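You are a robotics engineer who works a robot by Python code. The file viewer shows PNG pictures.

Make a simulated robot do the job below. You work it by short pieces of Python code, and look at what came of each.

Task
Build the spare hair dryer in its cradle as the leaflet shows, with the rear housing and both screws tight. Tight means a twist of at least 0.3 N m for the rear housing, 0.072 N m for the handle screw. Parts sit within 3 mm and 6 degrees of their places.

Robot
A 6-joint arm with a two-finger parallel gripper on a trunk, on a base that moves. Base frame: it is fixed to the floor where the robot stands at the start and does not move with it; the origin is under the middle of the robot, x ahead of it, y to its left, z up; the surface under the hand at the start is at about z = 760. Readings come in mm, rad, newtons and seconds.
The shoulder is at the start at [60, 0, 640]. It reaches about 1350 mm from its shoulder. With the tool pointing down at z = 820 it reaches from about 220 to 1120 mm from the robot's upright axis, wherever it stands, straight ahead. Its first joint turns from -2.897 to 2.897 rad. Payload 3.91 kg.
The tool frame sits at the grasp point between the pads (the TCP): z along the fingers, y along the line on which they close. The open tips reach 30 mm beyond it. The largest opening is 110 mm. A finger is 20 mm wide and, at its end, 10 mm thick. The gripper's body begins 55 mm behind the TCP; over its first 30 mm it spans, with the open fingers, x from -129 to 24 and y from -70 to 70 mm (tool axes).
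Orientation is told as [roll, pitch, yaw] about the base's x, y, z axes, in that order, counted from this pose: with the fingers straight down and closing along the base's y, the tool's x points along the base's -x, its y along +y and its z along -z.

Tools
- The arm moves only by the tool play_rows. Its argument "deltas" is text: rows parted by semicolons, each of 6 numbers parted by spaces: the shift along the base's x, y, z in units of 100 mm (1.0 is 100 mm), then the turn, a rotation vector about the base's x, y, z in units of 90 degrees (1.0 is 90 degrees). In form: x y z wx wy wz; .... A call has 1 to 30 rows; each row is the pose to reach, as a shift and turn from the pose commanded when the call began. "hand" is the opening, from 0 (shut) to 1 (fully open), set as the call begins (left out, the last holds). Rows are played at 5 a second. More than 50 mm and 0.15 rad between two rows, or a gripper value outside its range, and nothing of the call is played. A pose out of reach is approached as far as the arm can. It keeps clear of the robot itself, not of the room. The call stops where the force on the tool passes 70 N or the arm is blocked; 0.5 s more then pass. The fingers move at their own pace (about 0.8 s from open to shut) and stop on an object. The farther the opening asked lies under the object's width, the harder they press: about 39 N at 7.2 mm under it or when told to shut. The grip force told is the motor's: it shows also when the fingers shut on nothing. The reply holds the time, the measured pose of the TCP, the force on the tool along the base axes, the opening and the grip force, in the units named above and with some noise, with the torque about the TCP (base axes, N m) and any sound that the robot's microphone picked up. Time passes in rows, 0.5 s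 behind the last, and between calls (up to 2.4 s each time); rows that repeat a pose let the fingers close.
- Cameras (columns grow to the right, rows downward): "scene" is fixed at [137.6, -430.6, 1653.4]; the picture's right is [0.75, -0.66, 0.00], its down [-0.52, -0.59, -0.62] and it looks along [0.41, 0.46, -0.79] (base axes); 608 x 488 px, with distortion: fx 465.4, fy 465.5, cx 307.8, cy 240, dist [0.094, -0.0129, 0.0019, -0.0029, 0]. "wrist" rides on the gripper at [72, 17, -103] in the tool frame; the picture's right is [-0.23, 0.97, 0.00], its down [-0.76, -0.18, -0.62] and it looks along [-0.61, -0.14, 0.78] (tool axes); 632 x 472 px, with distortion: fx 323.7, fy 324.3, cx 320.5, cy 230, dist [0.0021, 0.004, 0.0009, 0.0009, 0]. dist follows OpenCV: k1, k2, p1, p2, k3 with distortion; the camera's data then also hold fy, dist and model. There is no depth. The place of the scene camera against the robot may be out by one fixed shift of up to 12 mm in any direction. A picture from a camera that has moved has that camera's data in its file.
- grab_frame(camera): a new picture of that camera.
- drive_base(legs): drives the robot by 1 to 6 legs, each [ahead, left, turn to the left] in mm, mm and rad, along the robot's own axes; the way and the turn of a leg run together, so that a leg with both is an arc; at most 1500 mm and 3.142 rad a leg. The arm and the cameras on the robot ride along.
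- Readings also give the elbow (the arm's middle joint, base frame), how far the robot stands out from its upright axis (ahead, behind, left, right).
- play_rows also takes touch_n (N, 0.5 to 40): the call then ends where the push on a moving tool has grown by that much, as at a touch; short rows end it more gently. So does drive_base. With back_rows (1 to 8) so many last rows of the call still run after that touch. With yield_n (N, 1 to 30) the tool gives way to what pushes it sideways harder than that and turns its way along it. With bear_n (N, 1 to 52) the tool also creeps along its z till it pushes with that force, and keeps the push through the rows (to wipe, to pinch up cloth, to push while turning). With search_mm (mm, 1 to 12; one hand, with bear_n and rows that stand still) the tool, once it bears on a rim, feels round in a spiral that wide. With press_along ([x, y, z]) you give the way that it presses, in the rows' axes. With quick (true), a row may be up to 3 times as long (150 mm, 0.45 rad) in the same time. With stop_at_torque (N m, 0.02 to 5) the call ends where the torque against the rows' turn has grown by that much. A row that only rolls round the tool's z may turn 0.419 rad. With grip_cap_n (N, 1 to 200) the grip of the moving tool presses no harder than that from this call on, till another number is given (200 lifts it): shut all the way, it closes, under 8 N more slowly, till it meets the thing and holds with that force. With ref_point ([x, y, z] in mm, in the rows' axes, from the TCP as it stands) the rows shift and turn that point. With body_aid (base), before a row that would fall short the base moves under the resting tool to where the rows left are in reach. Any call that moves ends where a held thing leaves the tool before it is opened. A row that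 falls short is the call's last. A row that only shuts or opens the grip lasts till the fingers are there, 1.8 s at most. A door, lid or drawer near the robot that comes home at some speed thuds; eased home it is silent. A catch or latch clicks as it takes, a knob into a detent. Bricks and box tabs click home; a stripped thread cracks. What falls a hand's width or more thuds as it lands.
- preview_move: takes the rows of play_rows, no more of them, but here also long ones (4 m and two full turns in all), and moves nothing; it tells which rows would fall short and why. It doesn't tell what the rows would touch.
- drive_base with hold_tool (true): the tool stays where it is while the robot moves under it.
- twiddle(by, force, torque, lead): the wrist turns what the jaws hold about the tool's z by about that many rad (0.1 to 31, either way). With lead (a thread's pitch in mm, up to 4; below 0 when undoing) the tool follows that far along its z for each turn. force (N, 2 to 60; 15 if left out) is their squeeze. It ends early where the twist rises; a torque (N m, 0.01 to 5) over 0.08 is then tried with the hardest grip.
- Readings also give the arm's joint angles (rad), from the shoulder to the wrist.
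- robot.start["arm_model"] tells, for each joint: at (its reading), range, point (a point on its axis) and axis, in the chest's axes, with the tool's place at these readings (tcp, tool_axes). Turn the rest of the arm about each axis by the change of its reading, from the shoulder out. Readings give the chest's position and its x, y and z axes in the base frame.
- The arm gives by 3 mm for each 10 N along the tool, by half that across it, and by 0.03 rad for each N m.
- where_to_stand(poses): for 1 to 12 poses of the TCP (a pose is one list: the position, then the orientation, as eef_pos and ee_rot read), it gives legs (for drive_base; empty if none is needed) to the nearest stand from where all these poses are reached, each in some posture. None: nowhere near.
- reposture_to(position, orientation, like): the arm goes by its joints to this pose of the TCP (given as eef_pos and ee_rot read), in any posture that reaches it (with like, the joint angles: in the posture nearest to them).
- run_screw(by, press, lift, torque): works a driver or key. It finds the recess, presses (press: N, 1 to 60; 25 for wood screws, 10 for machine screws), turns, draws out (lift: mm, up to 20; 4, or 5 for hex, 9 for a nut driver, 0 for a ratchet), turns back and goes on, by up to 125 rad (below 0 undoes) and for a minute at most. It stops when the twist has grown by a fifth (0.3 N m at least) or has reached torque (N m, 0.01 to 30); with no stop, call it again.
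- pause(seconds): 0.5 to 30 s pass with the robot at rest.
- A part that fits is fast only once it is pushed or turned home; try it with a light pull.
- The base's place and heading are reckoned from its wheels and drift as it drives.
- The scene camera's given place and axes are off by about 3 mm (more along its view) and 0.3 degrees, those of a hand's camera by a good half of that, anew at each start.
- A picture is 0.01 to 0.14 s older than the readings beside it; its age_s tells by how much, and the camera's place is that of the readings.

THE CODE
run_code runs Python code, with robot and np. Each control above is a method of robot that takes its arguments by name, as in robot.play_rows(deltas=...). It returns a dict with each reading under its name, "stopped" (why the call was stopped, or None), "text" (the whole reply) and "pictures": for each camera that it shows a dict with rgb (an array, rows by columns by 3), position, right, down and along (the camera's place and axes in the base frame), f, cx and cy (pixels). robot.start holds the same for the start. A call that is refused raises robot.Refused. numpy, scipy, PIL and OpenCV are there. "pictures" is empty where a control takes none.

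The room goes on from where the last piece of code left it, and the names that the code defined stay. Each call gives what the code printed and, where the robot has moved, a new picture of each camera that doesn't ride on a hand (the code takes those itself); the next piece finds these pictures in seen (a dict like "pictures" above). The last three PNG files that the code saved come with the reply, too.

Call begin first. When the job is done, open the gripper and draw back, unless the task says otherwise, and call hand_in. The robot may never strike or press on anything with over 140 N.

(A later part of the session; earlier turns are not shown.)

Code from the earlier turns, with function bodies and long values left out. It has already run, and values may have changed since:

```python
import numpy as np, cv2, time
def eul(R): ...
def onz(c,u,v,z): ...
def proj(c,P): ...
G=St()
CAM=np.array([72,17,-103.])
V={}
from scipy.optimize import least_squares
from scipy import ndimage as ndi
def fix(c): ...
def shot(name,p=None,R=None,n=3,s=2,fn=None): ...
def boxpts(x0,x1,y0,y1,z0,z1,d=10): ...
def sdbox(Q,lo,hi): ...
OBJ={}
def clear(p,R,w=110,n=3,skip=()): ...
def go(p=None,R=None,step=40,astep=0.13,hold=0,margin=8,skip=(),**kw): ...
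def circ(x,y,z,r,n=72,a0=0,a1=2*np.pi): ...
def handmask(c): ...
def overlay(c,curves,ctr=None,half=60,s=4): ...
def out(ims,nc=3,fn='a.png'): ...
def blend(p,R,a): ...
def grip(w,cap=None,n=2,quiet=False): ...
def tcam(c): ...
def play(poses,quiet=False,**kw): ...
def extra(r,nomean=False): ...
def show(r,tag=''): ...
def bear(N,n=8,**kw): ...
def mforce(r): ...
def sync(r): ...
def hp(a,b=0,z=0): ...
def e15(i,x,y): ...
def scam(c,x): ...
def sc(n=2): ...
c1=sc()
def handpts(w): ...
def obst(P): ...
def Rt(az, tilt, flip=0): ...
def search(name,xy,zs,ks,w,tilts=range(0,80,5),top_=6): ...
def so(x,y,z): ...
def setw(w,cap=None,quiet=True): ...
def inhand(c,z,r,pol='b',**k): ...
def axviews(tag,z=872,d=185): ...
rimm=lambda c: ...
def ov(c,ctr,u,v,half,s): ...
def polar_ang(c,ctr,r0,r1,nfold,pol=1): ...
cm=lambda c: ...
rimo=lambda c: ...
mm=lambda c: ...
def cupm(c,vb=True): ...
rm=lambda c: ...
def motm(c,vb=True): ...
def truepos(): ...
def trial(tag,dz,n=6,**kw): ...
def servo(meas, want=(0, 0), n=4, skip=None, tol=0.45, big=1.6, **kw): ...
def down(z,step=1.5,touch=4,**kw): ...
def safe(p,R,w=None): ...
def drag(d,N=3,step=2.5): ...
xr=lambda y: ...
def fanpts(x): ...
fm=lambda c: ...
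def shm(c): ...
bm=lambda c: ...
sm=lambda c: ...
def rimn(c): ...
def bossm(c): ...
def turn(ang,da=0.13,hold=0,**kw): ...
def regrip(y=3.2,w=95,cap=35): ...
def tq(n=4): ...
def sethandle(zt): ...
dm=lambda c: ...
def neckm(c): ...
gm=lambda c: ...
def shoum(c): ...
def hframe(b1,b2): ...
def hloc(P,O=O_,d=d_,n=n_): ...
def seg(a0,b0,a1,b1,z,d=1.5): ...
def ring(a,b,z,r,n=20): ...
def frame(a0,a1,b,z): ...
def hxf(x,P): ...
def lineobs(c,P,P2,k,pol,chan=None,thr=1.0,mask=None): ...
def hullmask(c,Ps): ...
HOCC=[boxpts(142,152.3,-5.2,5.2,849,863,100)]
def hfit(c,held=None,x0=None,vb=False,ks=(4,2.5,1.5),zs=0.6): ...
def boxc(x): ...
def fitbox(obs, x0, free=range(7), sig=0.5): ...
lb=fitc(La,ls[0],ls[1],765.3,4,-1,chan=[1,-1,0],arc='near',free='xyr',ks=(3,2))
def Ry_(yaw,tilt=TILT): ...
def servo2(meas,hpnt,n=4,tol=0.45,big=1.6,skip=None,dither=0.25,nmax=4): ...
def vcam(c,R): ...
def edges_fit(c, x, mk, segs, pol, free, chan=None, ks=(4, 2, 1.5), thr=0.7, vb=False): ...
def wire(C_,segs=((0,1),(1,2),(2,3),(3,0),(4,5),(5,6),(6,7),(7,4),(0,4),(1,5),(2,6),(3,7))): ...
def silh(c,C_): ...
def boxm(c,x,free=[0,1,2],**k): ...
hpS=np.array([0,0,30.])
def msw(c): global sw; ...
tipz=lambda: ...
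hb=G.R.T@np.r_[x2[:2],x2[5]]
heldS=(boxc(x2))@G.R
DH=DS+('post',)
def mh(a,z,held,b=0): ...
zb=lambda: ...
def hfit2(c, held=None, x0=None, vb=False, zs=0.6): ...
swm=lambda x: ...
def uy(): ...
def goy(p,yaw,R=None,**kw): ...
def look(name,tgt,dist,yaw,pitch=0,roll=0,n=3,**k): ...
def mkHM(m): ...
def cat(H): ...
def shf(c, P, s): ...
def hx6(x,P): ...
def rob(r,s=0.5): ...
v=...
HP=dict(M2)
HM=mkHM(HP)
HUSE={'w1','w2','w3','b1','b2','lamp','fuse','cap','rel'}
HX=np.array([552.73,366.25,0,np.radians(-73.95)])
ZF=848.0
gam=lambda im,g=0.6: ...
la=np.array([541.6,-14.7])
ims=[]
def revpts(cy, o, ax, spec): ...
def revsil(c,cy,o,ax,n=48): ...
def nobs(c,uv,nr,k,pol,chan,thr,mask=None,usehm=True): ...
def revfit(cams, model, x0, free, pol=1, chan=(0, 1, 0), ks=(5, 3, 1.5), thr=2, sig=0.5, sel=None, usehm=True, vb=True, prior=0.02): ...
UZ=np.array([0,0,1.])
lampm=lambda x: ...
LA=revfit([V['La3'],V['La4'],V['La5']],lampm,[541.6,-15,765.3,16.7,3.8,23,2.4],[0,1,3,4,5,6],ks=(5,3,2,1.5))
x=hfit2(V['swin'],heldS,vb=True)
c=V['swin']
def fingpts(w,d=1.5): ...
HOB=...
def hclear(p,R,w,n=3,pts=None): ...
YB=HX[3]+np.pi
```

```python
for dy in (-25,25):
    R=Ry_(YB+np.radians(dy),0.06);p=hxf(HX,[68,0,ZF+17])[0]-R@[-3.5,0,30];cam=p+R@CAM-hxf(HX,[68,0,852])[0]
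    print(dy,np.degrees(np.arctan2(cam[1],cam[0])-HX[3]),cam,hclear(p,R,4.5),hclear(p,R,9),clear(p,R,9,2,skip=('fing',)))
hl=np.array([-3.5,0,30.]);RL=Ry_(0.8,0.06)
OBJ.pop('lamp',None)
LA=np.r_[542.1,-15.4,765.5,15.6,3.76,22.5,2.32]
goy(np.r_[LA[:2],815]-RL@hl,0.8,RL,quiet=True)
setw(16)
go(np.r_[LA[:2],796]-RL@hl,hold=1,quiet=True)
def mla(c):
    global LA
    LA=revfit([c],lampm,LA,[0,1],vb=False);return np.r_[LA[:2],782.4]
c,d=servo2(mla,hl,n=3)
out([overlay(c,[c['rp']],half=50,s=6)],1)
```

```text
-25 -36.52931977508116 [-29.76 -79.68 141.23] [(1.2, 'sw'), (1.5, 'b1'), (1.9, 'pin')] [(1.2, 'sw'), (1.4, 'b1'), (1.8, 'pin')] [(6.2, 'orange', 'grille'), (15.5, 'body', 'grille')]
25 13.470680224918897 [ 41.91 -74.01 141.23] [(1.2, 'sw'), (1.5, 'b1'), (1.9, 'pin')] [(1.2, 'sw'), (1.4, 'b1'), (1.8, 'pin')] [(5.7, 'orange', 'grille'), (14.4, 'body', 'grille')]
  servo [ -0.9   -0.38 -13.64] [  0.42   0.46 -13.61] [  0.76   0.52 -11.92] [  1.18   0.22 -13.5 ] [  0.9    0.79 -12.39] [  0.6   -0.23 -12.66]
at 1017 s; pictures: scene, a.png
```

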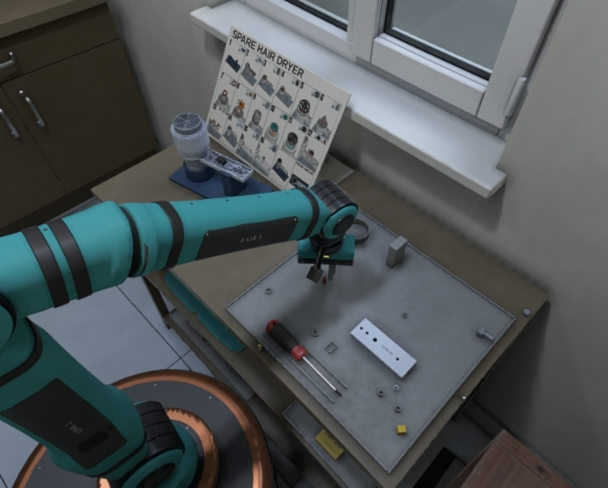

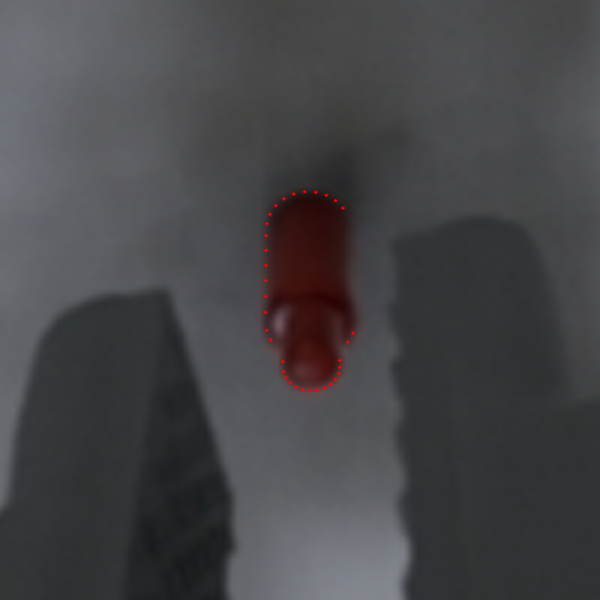

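```python
hz=lambda h:(G.p+G.R@h)[2]
r=down(G.p[2]-(hz(hl)-782.7),step=3,touch=3)
c,d=servo2(mla,hl,n=2,tol=0.4,dither=0.1,nmax=2)
print(c['R'].T@d, G.last['eef_pos'], (np.array(G.last['eef_pos'])+G.R@hl))
out([overlay(c,[c['rp']],half=50,s=6)],1)
```

```text
t1018 p [538.4, -19.2, 812.0] e [0.004, -0.06, 0.799] F [0.0, -0.6, 0.0] T [-0.03, 0.0, 0.03] w 15.4 gf 0.0 | 
  servo [ 0.98  0.15 -0.29] [-1.15  0.21 -0.06] [-0.39 -1.05 -0.19] [-0.79 -0.65  0.48]
[ 0.99  0.12 -0.54] [540.6, -17.6, 812.6] [544.24 -13.76 782.86]
at 1020 s; pictures: scene, a.png
```

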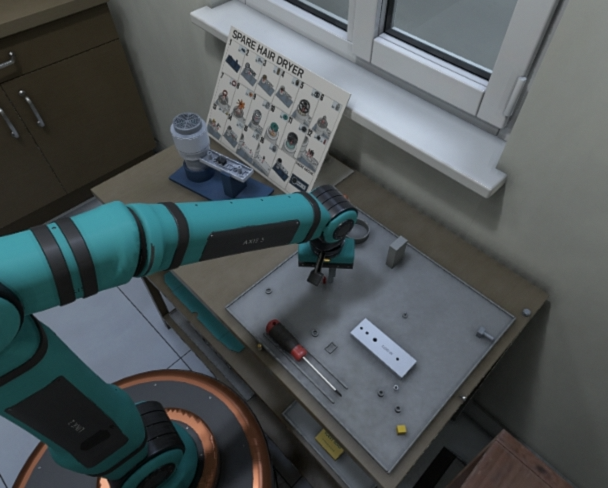

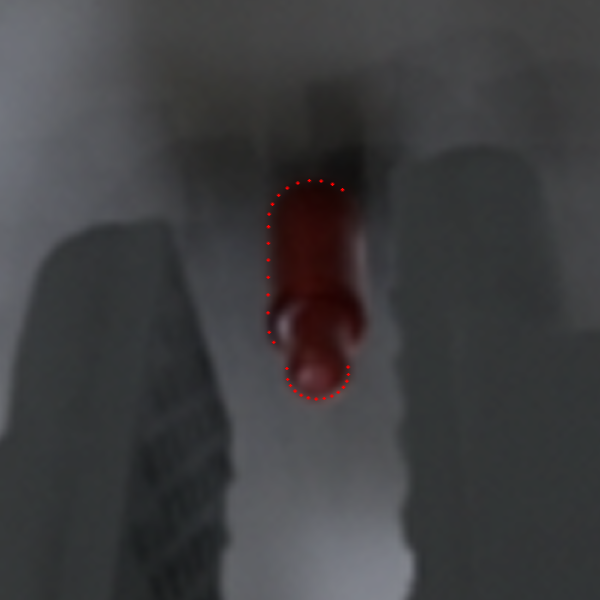

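```python
r=setw(0,cap=30,quiet=False); r=grip(0,n=3)
c1=shot('la6',n=3); LA=revfit([c1],lampm,LA,[0,1]); lb=LA[:3]-c1['P']; print('bottom in tool',c1['R'].T@lb)
G.pend=0
go(G.p+[0,0,40],step=10,hold=1)
c=shot('la7',n=3); v=vcam(c,c1['R'])
xl=LA.copy();xl[:3]=lb;xl=revfit([v],lampm,xl,[0,1],usehm=False,sel=lambda sp:(sp[:,0]==0)&(sp[:,2]<0.5))
out([overlay(c1,[c1['rp']],half=50,s=6),overlay(v,[v['rp']],half=50,s=6)],2)
```

```text
t1022 p [539.2, -18.2, 813.8] e [0.003, -0.058, 0.799] F [0.2, -0.9, 2.7] T [-0.05, 0.02, 0.01] w 3.3 gf 38.8 | mean force: [-0.13, -0.06, 1.26]
 t1022 p [539.2, -18.1, 813.8] e [0.003, -0.058, 0.799] F [1.0, -1.1, 3.4] T [0.0, -0.06, 0.0] w 3.3 gf 38.2 | mean force: [0.14, -0.76, 3.23]
Traceback (most recent call last):
  File "code147", line 2, in <module>
    c1=shot('la6',n=3); LA=revfit([c1],lampm,LA,[0,1]); lb=LA[:3]-c1['P']; print('bottom in tool',c1['R'].T@lb)
                           ~~~~~~^^^^^^^^^^^^^^^^^^^^^
  File "code143", line 47, in revfit
    s=least_squares(f,np.r_[x[free],sh.ravel()] if multi else x[free]);x[free]=s.x[:len(free)]
  File "code143", line 45, in f
    r=np.concatenate([((proj(c,revpts(cy,o+s_,ax,sp))-e_)*nr).sum(1) for c,s_,(sp,nr,e_) in zip(cams,s2,ob) if len(sp)])
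ValueError: need at least one array to concatenate
at 1022 s; pictures: scene
```

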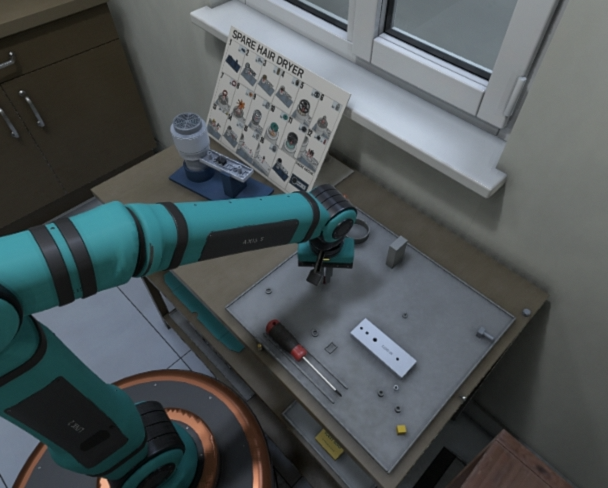

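```python
c1=V['la6'];G.pend=0
go(G.p+[0,0,40],step=10,hold=1)
c=shot('la7',n=3); v=vcam(c,c1['R']); lb=LA[:3]-c1['P']; print(lb,c1['R'].T@lb)
out([gam(overlay(c1,[circ(*LA[:3],3.76,24)],half=50,s=6)),gam(overlay(v,[circ(*lb,3.76,24)],half=50,s=6))],2)
```

```text
t1024 p [538.6, -17.9, 852.1] e [0.003, -0.058, 0.799] F [-0.5, 0.1, 0.2] T [-0.01, 0.0, 0.01] w 3.3 gf 38.6 | 
[  2.92   3.2  -47.74] [-1.53  0.03 47.91]
at 1024 s; pictures: scene, a.png
```

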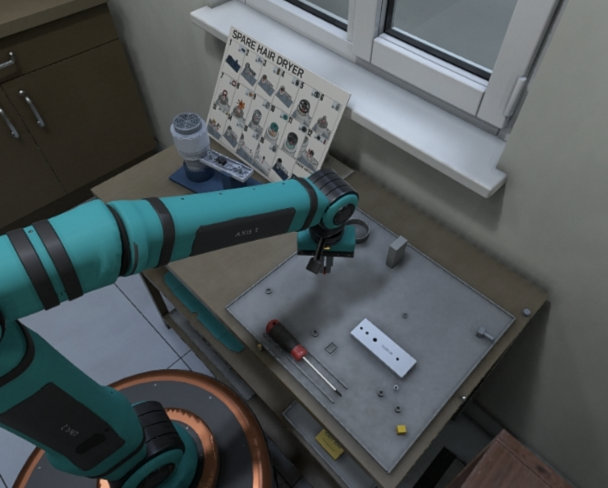

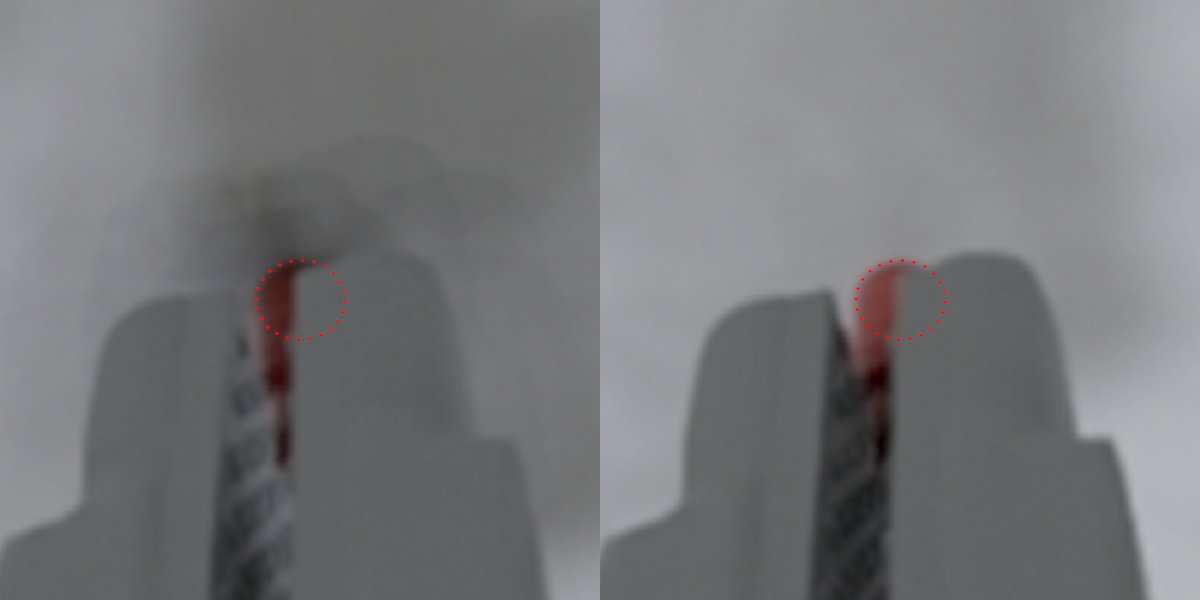

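```python
hlb=np.array([-1.6,0.0,47.7]); lax=c1['R'].T@UZ
heldL=revpts([(0,16,4.3)],hlb,lax,np.array([[0,t,fr] for fr in (0,1) for t in np.linspace(0,6.28,12)]))
def hfit3(c,held=None,x0=None,vb=False,zs=0.5,a0=None,sa=45,use=None):
    x0=(HX if x0 is None else x0);keys=[k for k in HM if k in (use or HUSE)];P=np.vstack([HM[k][0] for k in keys]);T=np.vstack([HM[k][1] for k in keys])
    wt=np.ones(len(P)) if a0 is None else 0.15+np.exp(-((P[:,0]-a0)/sa)**2)
    best=None
    for da in (0,-1.3,1.3):
        x=x0.copy();x[0]+=da*np.cos(x[3]);x[1]+=da*np.sin(x[3]);x[2]=0
        m=hullmask(c,[hxf(x,o) for o in HOCC[1:]]+([held@c['R'].T+c['P']] if held is not None else []))
        m=cv2.dilate(m.astype(np.uint8),np.ones((3,3),np.uint8))>0
        for k in (4,2.5,1.5):
            ok,e_,nr=lineobs(c,hxf(x,P),hxf(x,P+T*.3),k,'b',mask=m)
            f=lambda v:np.r_[rob(((proj(c,hxf(v,P))-e_)*nr).sum(1)[ok])*wt[ok],v[2]/zs*3,(v[3]-x0[3])/0.01]
            s=least_squares(f,x,x_scale=[1,1,1,0.01]);x=s.x
        sc_=(wt[ok]*(np.abs(((proj(c,hxf(x,P))-e_)*nr).sum(1)[ok])<0.6)).sum()
        if best is None or sc_>best[0]: best=(sc_,x,hxf(x,P)[ok])
    c['hx'],c['hp']=best[1],best[2]
    if vb: print('handle',best[1][:3],'ang %.2f'%np.degrees(best[1][3]),'score %.0f'%best[0])
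    return best[1]
c=V['swin'];x=hfit3(c,heldS,vb=True,a0=90); print('check',hxf(x,[89.3,0,ZF])[0]-(c['P']+c['R']@hb))
RLp=Ry_(YB-np.radians(25),0.06)
tgt=hxf(HX,[HP['al'],0,ZF])[0];pf=tgt-RLp@hlb
print(hclear(pf,RLp,3.3),hclear(pf,RLp,8),clear(pf,RLp,8,2,skip=('fing',)))
go([540,100,1000],quiet=True)
goy(pf+[0,0,105],YB-0.44,RLp,quiet=True)
go(pf+[0,0,26],RLp,step=20,hold=2,skip=DH)
c=shot('h1',n=3); x=hfit3(c,heldL,vb=True,a0=68)
d=hxf(x,[HP['al'],0,ZF])[0]-(c['P']+c['R']@hlb); print(d)
out([overlay(c,[c['hp'],heldL@c['R'].T+c['P']],ctr=tgt,half=110,s=4)],1)
```

```text
handle [553.41 366.14   0.03] ang -73.51 score 62
check [ 0.36 -0.46  0.32]
[(0.6, 'b1'), (2.0, 'sw'), (2.8, 'pin')] [(0.6, 'b1'), (2.0, 'sw'), (2.8, 'pin')] [(7.1, 'orange', 'grille'), (15.7, 'body', 'grille')]
 t1029 p [544.0, 394.0, 921.1] e [-0.002, -0.059, 1.412] F [-0.1, 0.2, 0.9] T [-0.03, 0.02, 0.0] w 3.3 gf 39.2 | mean force: [-0.23, 0.23, -1.12]
handle [553.   366.9    0.01] ang -74.17 score 81
[ -0.66  -0.55 -25.72]
at 1029 s; pictures: scene, a.png
```

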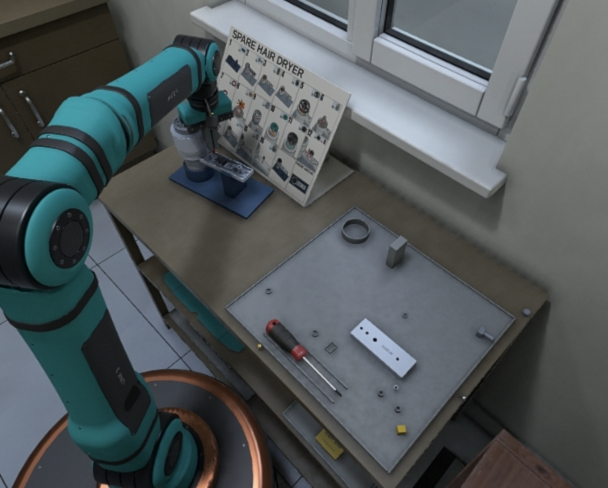

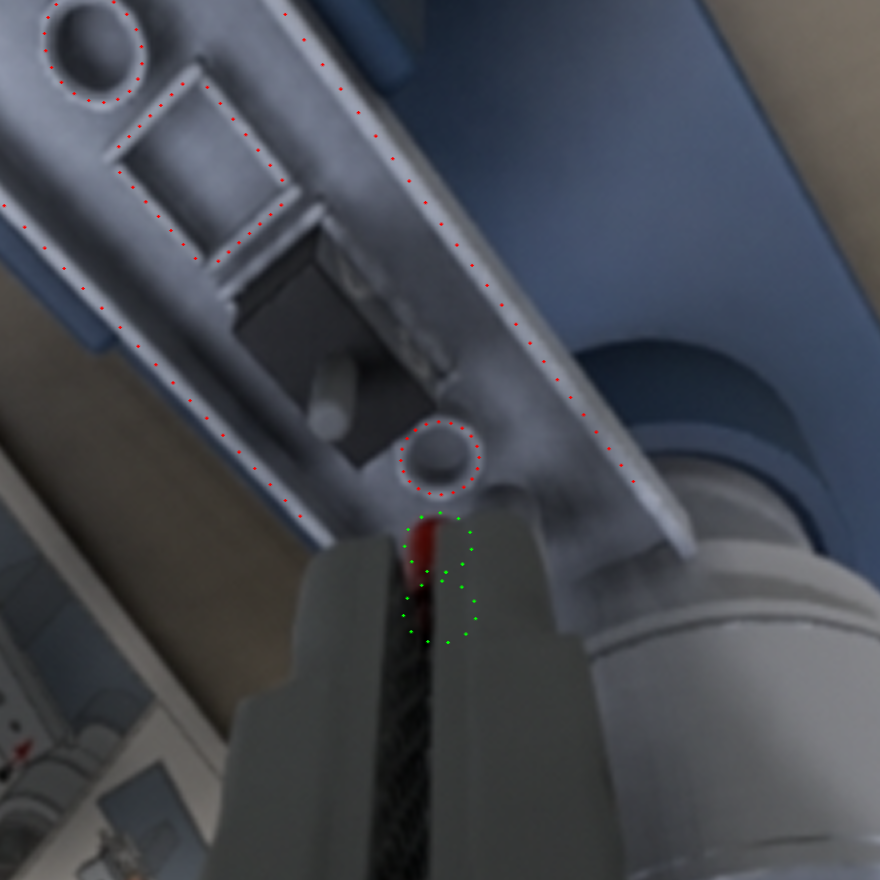

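```python
def mh(a,z,held,b=0,sa=45):
    def f(c):
        x=hfit3(c,held,a0=a,sa=sa); return hxf(x,[a,b,z])[0]
    return f
go(G.p+[-0.5,-0.4,-18.5],step=6,hold=1,skip=DH,margin=5,quiet=True)
def servo3(meas,hpnt,n=3,tol=0.35,nmax=5,dither=0.25,big=1.6):
    a=G.alpha;G.alpha=0;k=0;log=[]
    try:
      for i in range(n+nmax):
        c=shot('sv',n=2);d=meas(c)-(c['P']+c['R']@hpnt);e_=np.r_[d[:2],0];log.append(d)
        k=1 if (np.linalg.norm(e_)>big and i<3) else k+1
        if i>=n-1 and (np.linalg.norm(e_)<tol*2 or i==n+nmax-1): G.pend=e_/k;break
        go(G.p+e_/k+[0,0,dither*(-1)**i],hold=1,quiet=True,margin=None)
    finally: G.alpha=a
    print('  servo',' '.join(str(x) for x in log));return c,d
c,d=servo3(mh(HP['al'],ZF,heldL),hlb)
im1=overlay(c,[c['hp'],heldL@c['R'].T+c['P']],ctr=tgt,half=45,s=7)
r=down(G.p[2]-(hz(hlb)-846.5),step=1.2,touch=2.5,margin=None)
c=shot('h3',n=3); x=hfit3(c,heldL,vb=True,a0=68); print(hxf(x,[HP['al'],0,ZF])[0]-(c['P']+c['R']@hlb), hz(hlb))
out([im1,overlay(c,[c['hp'],heldL@c['R'].T+c['P']],ctr=tgt,half=45,s=7)],2)
```

```text
servo [ 0.78  1.29 -7.8 ] [-0.23  0.35 -6.67] [ 0.49 -0.34 -7.22]
 t1033 p [543.4, 393.5, 901.1] e [-0.002, -0.057, 1.412] F [-0.2, -1.9, 1.1] T [-0.06, 0.01, -0.03] w 3.3 gf 39.3 | stopped in row 5: TOUCH
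handle [552.85 366.56   0.  ] ang -74.02 score 62
[ 0.52 -0.45 -4.49] 853.5771856848606
at 1033 s; pictures: scene, a.png
```

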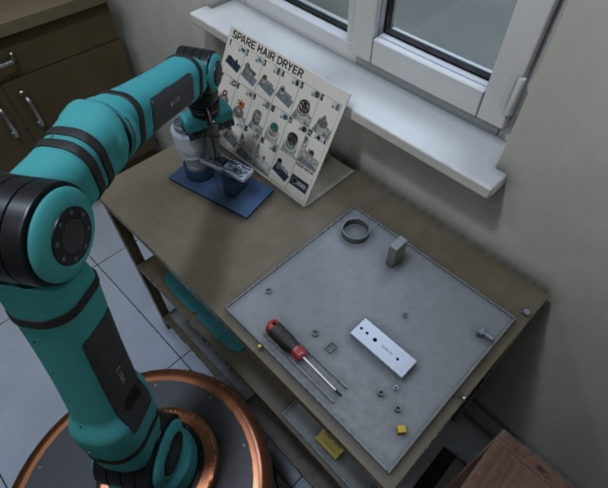

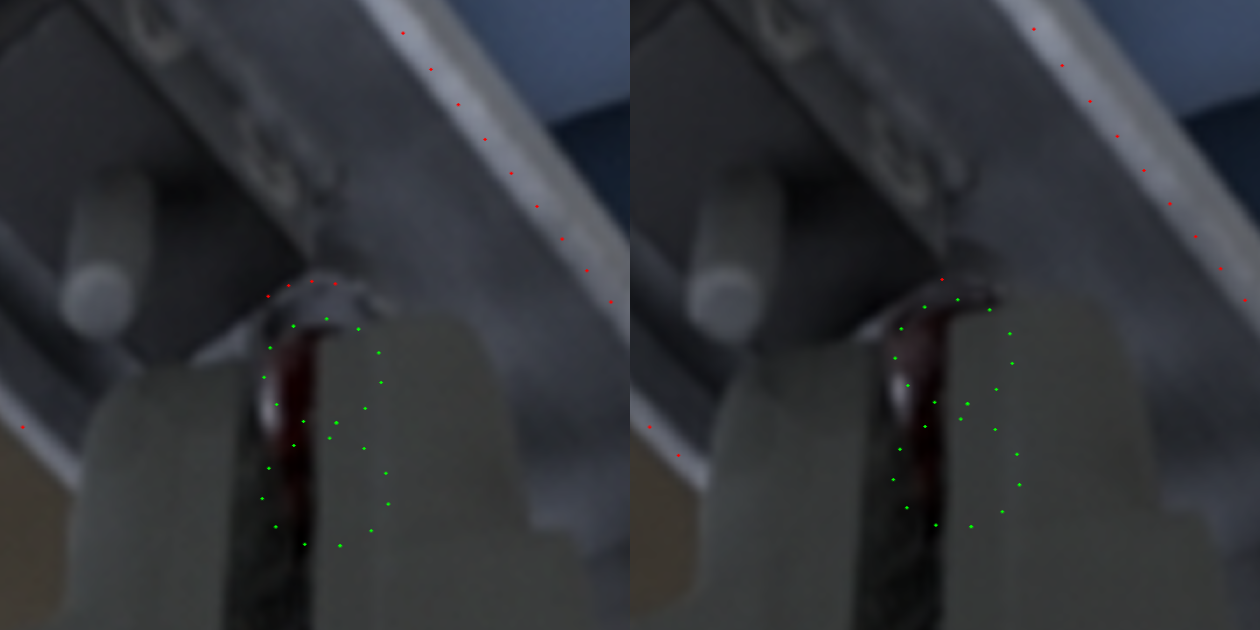

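```python
go(G.p+[0.6,-0.6,0.2],hold=1,margin=None)
c=shot('h3',n=3); x=hfit3(c,heldL,vb=True,a0=68); d=hxf(x,[HP['al'],0,ZF])[0]-(c['P']+c['R']@hlb);print(d)
G.pend=np.r_[d[:2],0]*0.5
r=down(G.p[2]-(hz(hlb)-846.5),step=1.2,touch=3,margin=None)
c=shot('h3',n=3); x=hfit3(c,heldL,vb=True,a0=68); print(hxf(x,[HP['al'],0,ZF])[0]-(c['P']+c['R']@hlb), hz(hlb))
out([gam(overlay(c,[c['hp'],heldL@c['R'].T+c['P']],ctr=tgt,half=45,s=7))],1)
```

```text
t1034 p [543.7, 393.7, 901.6] e [-0.002, -0.058, 1.412] F [0.0, 1.0, 0.1] T [-0.01, -0.03, -0.05] w 3.3 gf 39.3 | 
handle [552.99 366.52   0.  ] ang -74.04 score 60
[ 0.33 -0.73 -4.95]
 t1035 p [543.3, 392.5, 893.6] e [0.0, -0.058, 1.412] F [-1.2, -0.8, 1.3] T [0.01, 0.07, 0.0] w 3.3 gf 39.0 | 
handle [552.32 366.11  -0.03] ang -74.29 score 56
[-0.33 -0.15  1.37] 846.3932254591707
at 1035 s; pictures: scene, a.png
```

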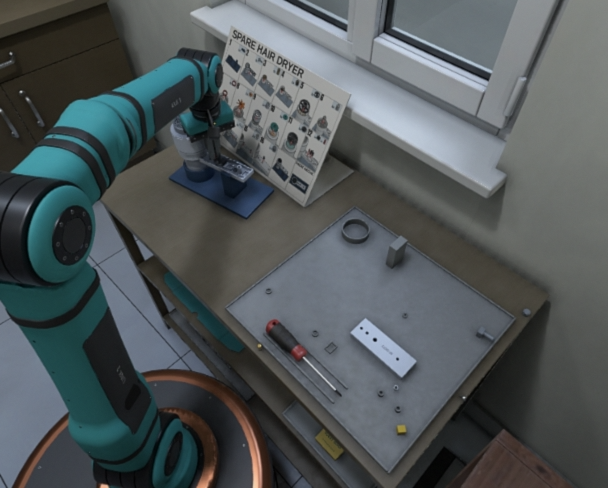

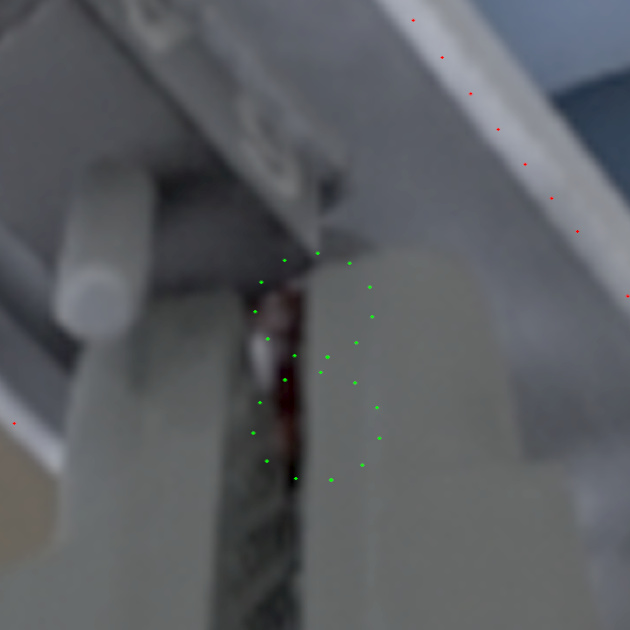

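```python
r=down(G.p[2]-3,step=1,touch=4,margin=None); print(hz(hlb),np.array(r['eef_pos'])+G.R@hlb)
r=robot.pause(seconds=1.0);G.last=r;show(r)
setw(9,cap=200,quiet=False)
go(G.p+[0,0,14],step=3,hold=1,margin=None)
c=shot('la8',n=3)
go(G.p+[0,0,30],step=8,hold=1,margin=None,quiet=True)
setw(40)
c2=shot('la9',n=3); x=hfit3(c2,None,vb=True,a0=68)
lm=lambda x:np.vstack([circ(*hxf(x,[HP['al'],0,z])[0],r_,24) for z,r_ in ((863,3.9),(870,2.4))])
out([gam(overlay(c,[],ctr=tgt,half=60,s=5)),gam(overlay(c2,[c2['hp'],lm(x)],ctr=tgt,half=60,s=5))],2)
```

```text
t1036 p [543.4, 392.5, 893.6] e [0.0, -0.058, 1.412] F [-0.7, 0.0, 2.0] T [0.01, 0.05, 0.03] w 3.3 gf 39.1 | stopped in row 3: TOUCH
846.078110320687 [544.12 396.86 846.08]
 t1037 p [543.4, 392.5, 893.6] e [0.0, -0.058, 1.412] F [-0.7, -0.5, 1.9] T [-0.02, 0.04, 0.01] w 3.3 gf 39.7 | mean force: [-0.55, -0.41, 1.78]
 t1038 p [543.2, 392.0, 893.7] e [0.0, -0.058, 1.412] F [0.1, -0.2, 0.7] T [-0.01, 0.03, 0.0] w 8.8 gf 0.0 | mean force: [-0.28, -0.39, 1.07]
 t1040 p [546.4, 392.1, 907.3] e [0.0, -0.058, 1.412] F [-0.3, -0.5, -0.5] T [-0.02, -0.01, -0.02] w 8.8 gf 0.1 | 
handle [552.29 366.74  -0.01] ang -74.18 score 100
at 1042 s; pictures: scene, a.png
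```

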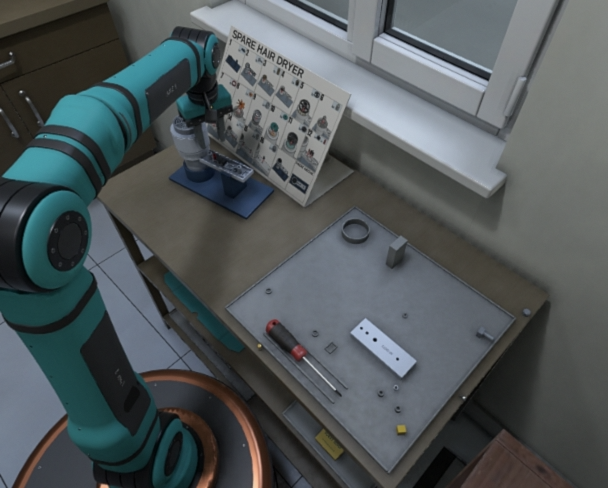

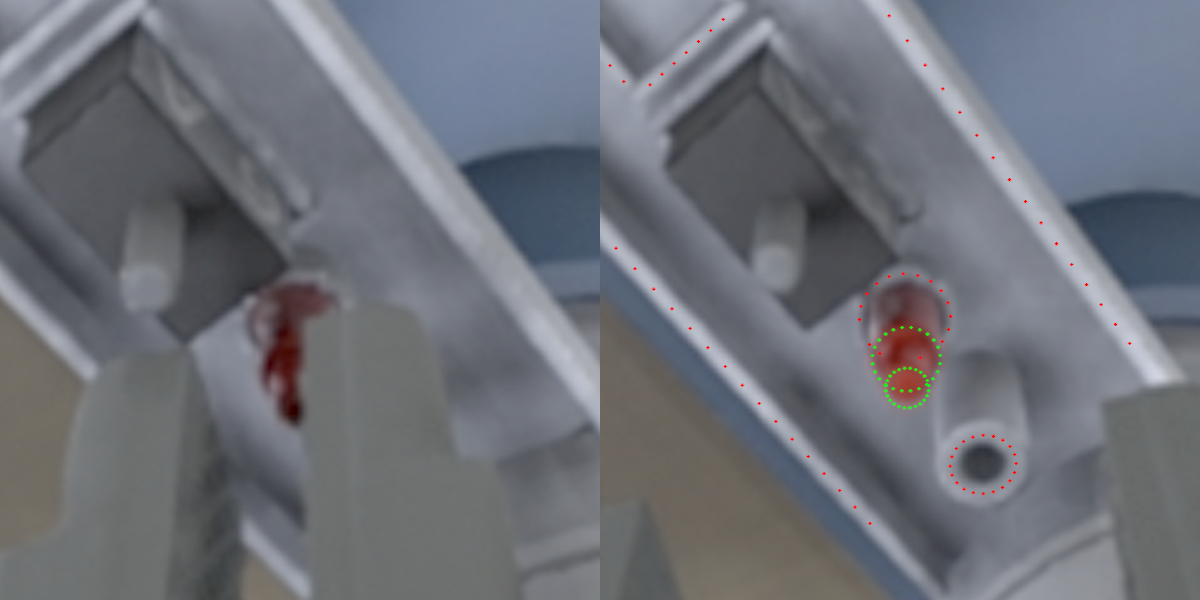

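```python
ZF=846.6;HUSE.discard('lamp');HOCC.append(boxc([68,0,0,9,9,848,871]));HOB['lamp']=('c',68,4.2,871)
print(G.p,G.last['eef_pos'])
go(G.p+[0,0,60],quiet=True)
goy([620,0,1000],0.6,quiet=True,hand=70/110)
ims=[];re=np.array([698,-325,775.])
for nm,yaw,pit,dist in (('Rl0',0.0,-0.3,185),('Rl1',-1.4,-0.3,185),('Rl2',-2.4,-0.1,195),('Rl3',1.3,-0.2,185)):
    try: c=look(nm,re,dist,yaw,pit)
    except RuntimeError as e: print(nm,e);continue
    ims.append(gam(overlay(c,[],ctr=re,half=60,s=6),0.8))
out(ims,2)
```

```text
[544.56 392.31 937.87] [544.8, 391.7, 938.5]
at 1061 s; pictures: scene, a.png
```

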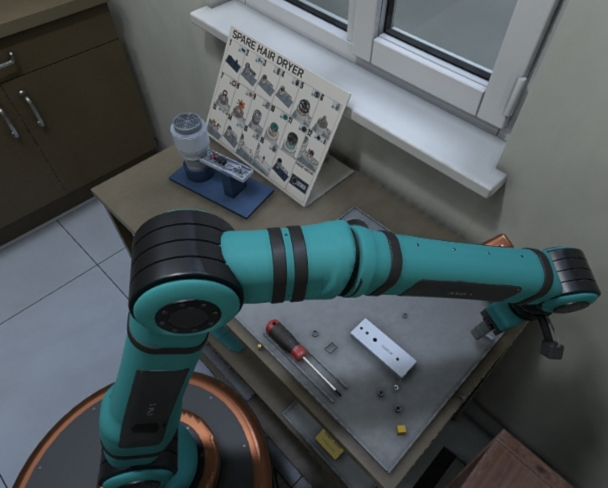

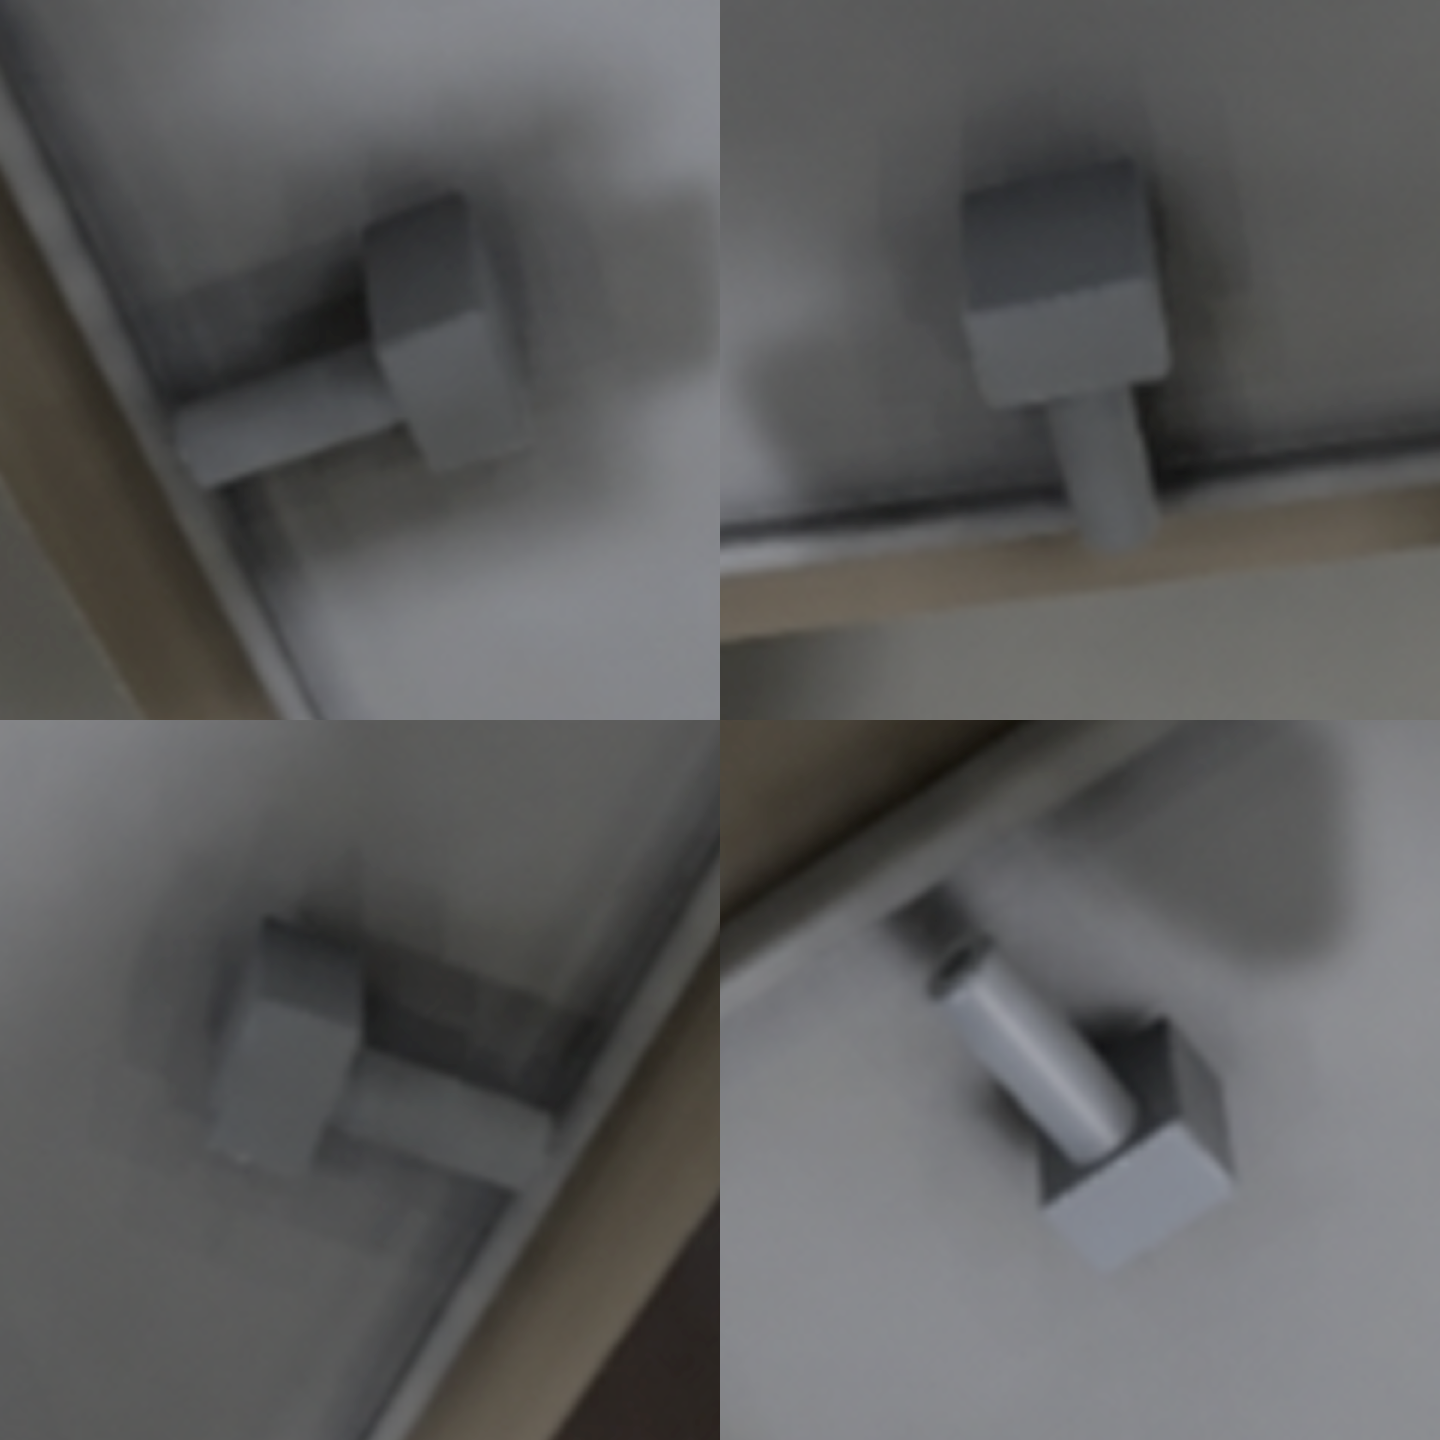

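```python
pts={'Rl0':([(378,352),(478,310),(530,440),(437,472)],[(362,232),(460,192)]),'Rl1':([(246,315),(426,278),(450,375),(268,409)],[(242,197),(412,157)]),'Rl2':([(260,278),(362,312),(305,462),(205,425)],[(267,196),(362,230)]),'Rl3':([(321,487),(457,398),(515,468),(385,553)],[(447,296),(503,362)])}
obs=[]
for n_,(tp_,bt_) in pts.items():
    obs+=[ov(V[n_],re,u,v,60,6)+(1,) for u,v in tp_]+[ov(V[n_],re,u,v,60,6)+(0,) for u,v in bt_]
print([onz(*o[:3],783) for o in obs[:4]])
P4=np.array([onz(*o[:3],783) for o in obs[:4]]);e=P4[0]-P4[1]
rl=fitbox(obs,[*P4.mean(0)[:2],np.arctan2(e[1],e[0]),10,16,765.3,783])
relm=lambda x:([(4,x[4],x[3])],np.r_[x[0],x[1],x[2]],np.array([np.cos(x[5]),np.sin(x[5]),0]))
out([gam(overlay(V[n_],[wire(boxc(rl)),revpts(*relm([rl[0],rl[1],778.5,4,28,rl[2]]),np.array([[0,t,1] for t in np.linspace(0,6.28,24)]))],ctr=re,half=60,s=5),0.8) for n_ in pts],2)
```

```text
[array([ 691.12, -322.32,  783.  ]), array([ 689.06, -313.07,  783.  ]), array([ 704.59, -310.88,  783.  ]), array([ 706.07, -319.92,  783.  ])]
box [ 697.18 -316.69   -1.42    9.58   15.47  766.78  783.57] yaw deg -81.4 rms 0.29
at 1061 s; pictures: a.png
```

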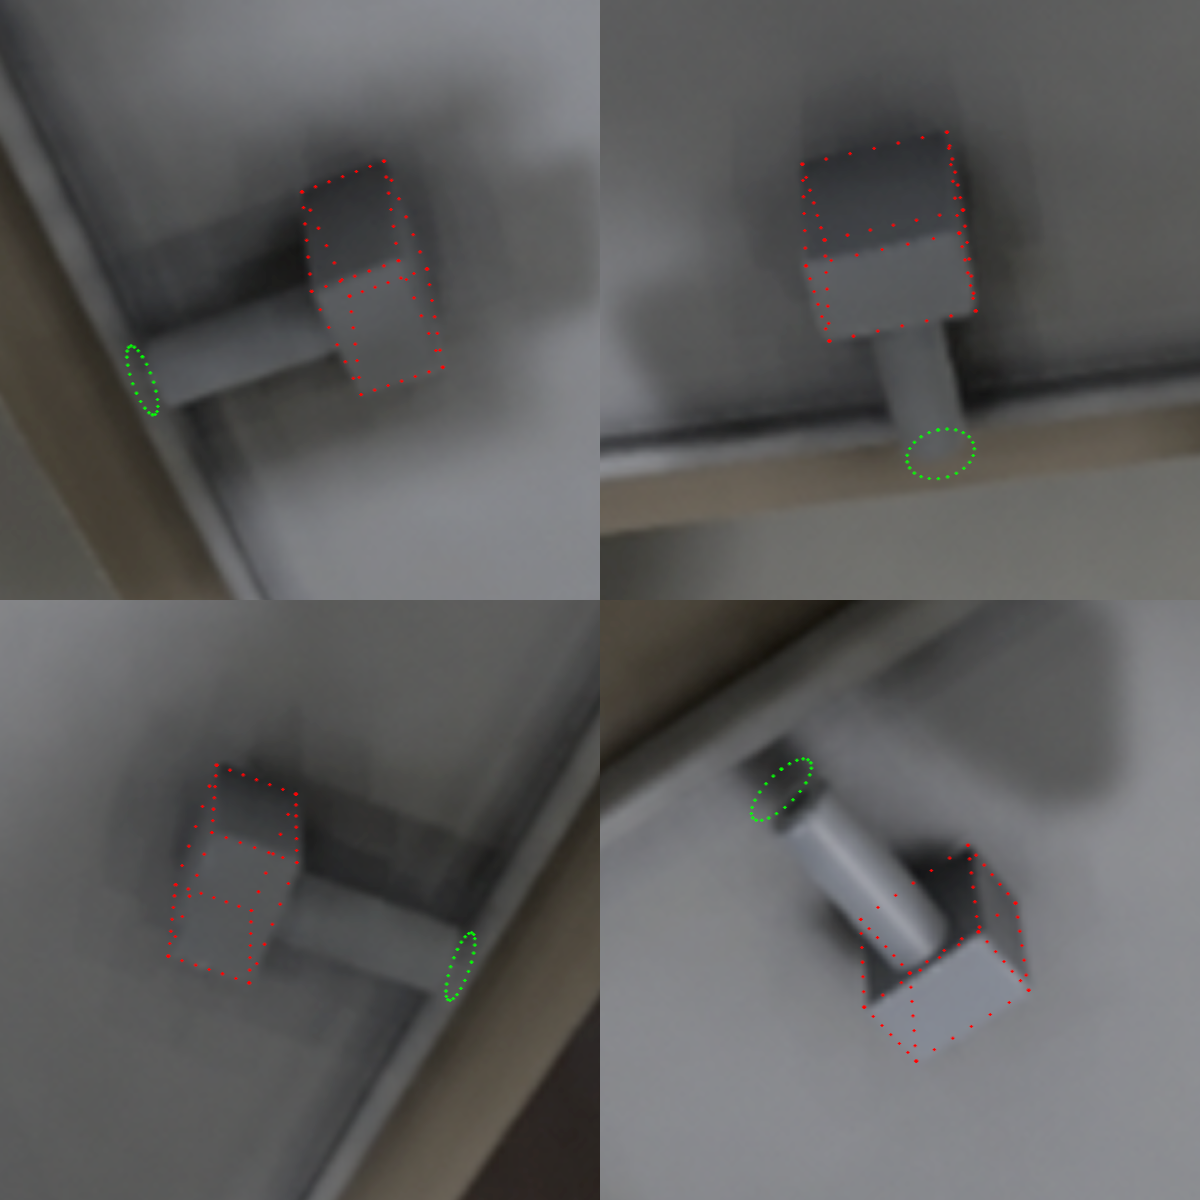

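```python
def visedges(c,C_):
    F_=[(0,1,2,3),(4,5,6,7),(0,1,5,4),(1,2,6,5),(2,3,7,6),(3,0,4,7)];m=C_.mean(0);E=set()
    for f_ in F_:
        q=C_[list(f_)].mean(0);n_=(q-m)/np.linalg.norm(q-m);v_=np.array(c['position'])-q
        if n_@v_/np.linalg.norm(v_)>0.12:
            for i in range(4): E.add(tuple(sorted((f_[i],f_[(i+1)%4]))))
    return list(E)
def boxv(c,x,free=[0,1,2],**k): return edges_fit(c,x,boxc,visedges(c,boxc(x)),0,free,**k)
RR=Ry_(rl[2],0)
go(G.p+[0,0,50],quiet=True)
goy(np.r_[rl[:2],860],rl[2],RR,quiet=True)
setw(30)
go(np.r_[rl[:2],824],hold=1,quiet=True)
def mrl(c):
    global rl
    rl=boxv(c,rl); return np.r_[rl[:2],777]
c,d=servo3(mrl,hpS,n=3); print(rl)
out([gam(overlay(c,[wire(boxc(rl))],half=60,s=6),0.8)],1)
```

```text
servo [ -0.68  -0.02 -16.14] [  0.12  -0.33 -15.28] [  0.77  -0.21 -17.54] [  0.91  -0.21 -17.6 ] [  0.27   0.15 -17.54]
[ 696.85 -316.82   -1.47    9.58   15.47  766.78  783.57]
at 1072 s; pictures: scene, a.png
```

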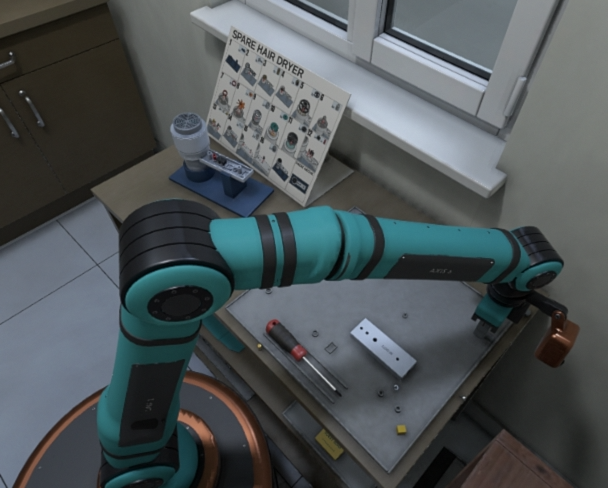

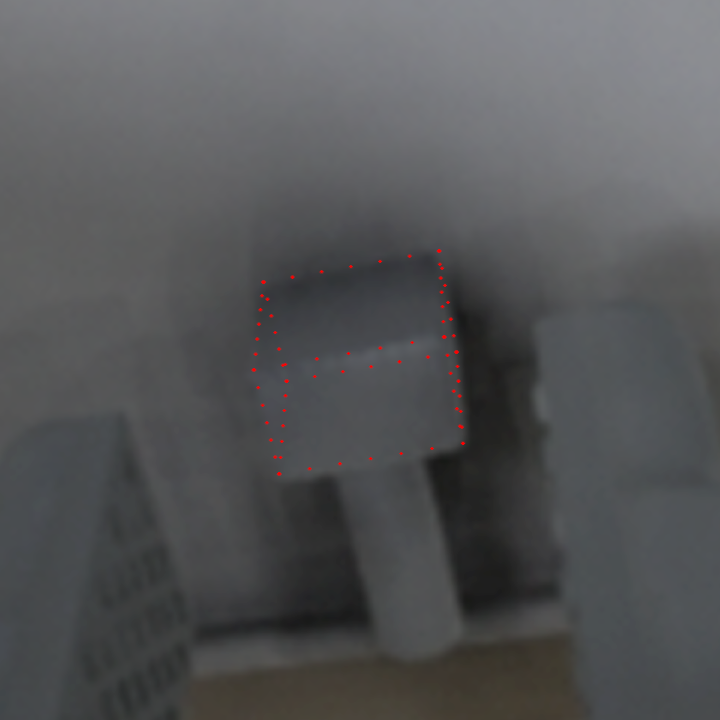

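```python
rl[2]=-1.43
r=down(G.p[2]-(hz(hpS)-777.2),step=4,touch=4)
c0=shot('rl4',n=3); rl=boxv(c0,rl,[0,1],vb=True); print(c0['R'].T@(np.r_[rl[:2],rl[5]]-c0['P']))
r=setw(0,cap=25,quiet=False); r=grip(0,n=3)
c1=shot('rl5',n=3); rb_=np.r_[rl[:2],rl[5]]-c1['P']; print('bottom in tool',c1['R'].T@rb_)
go(G.p+[0,0,40],step=10,hold=1)
c=shot('rl6',n=3); v=vcam(c,c1['R']); xr=rl.copy(); xr[:2]=rb_[:2]; xr[5]=rb_[2]; xr[6]=rb_[2]+16.8;xr[2]=eul(c1['R'])[2]
out([gam(overlay(c0,[wire(boxc(rl))],half=50,s=6),0.8),gam(overlay(c1,[wire(boxc(rl))],half=50,s=6),0.8),gam(overlay(v,[wire(boxc(xr))],half=50,s=6),0.8)],3)
```

```text
t1073 p [696.2, -317.1, 806.8] e [-0.003, -0.003, -1.424] F [0.4, 0.8, 0.2] T [0.02, -0.02, 0.0] w 29.9 gf 0.0 | 
fit [ 695.91 -315.13   -1.43    9.58   15.47  766.78  783.57] n 46 mad 0.27
[ 0.79 -0.2  39.39]
 t1074 p [696.7, -316.9, 806.7] e [-0.005, -0.001, -1.424] F [0.7, 0.5, -0.4] T [-0.01, 0.03, 0.02] w 14.8 gf 24.4 | mean force: [-0.17, 0.14, -0.12]
 t1075 p [696.7, -317.1, 806.8] e [-0.005, -0.001, -1.424] F [-0.2, -0.1, 0.3] T [0.01, -0.02, -0.02] w 14.8 gf 23.8 | mean force: [0.11, -0.32, 0.14]
bottom in tool [ 2.09 -0.55 39.84]
 t1076 p [697.0, -316.0, 846.7] e [-0.005, -0.001, -1.424] F [-0.2, -1.1, -0.1] T [-0.05, 0.03, -0.01] w 14.8 gf 24.6 |
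at 1076 s; pictures: scene, a.png
```

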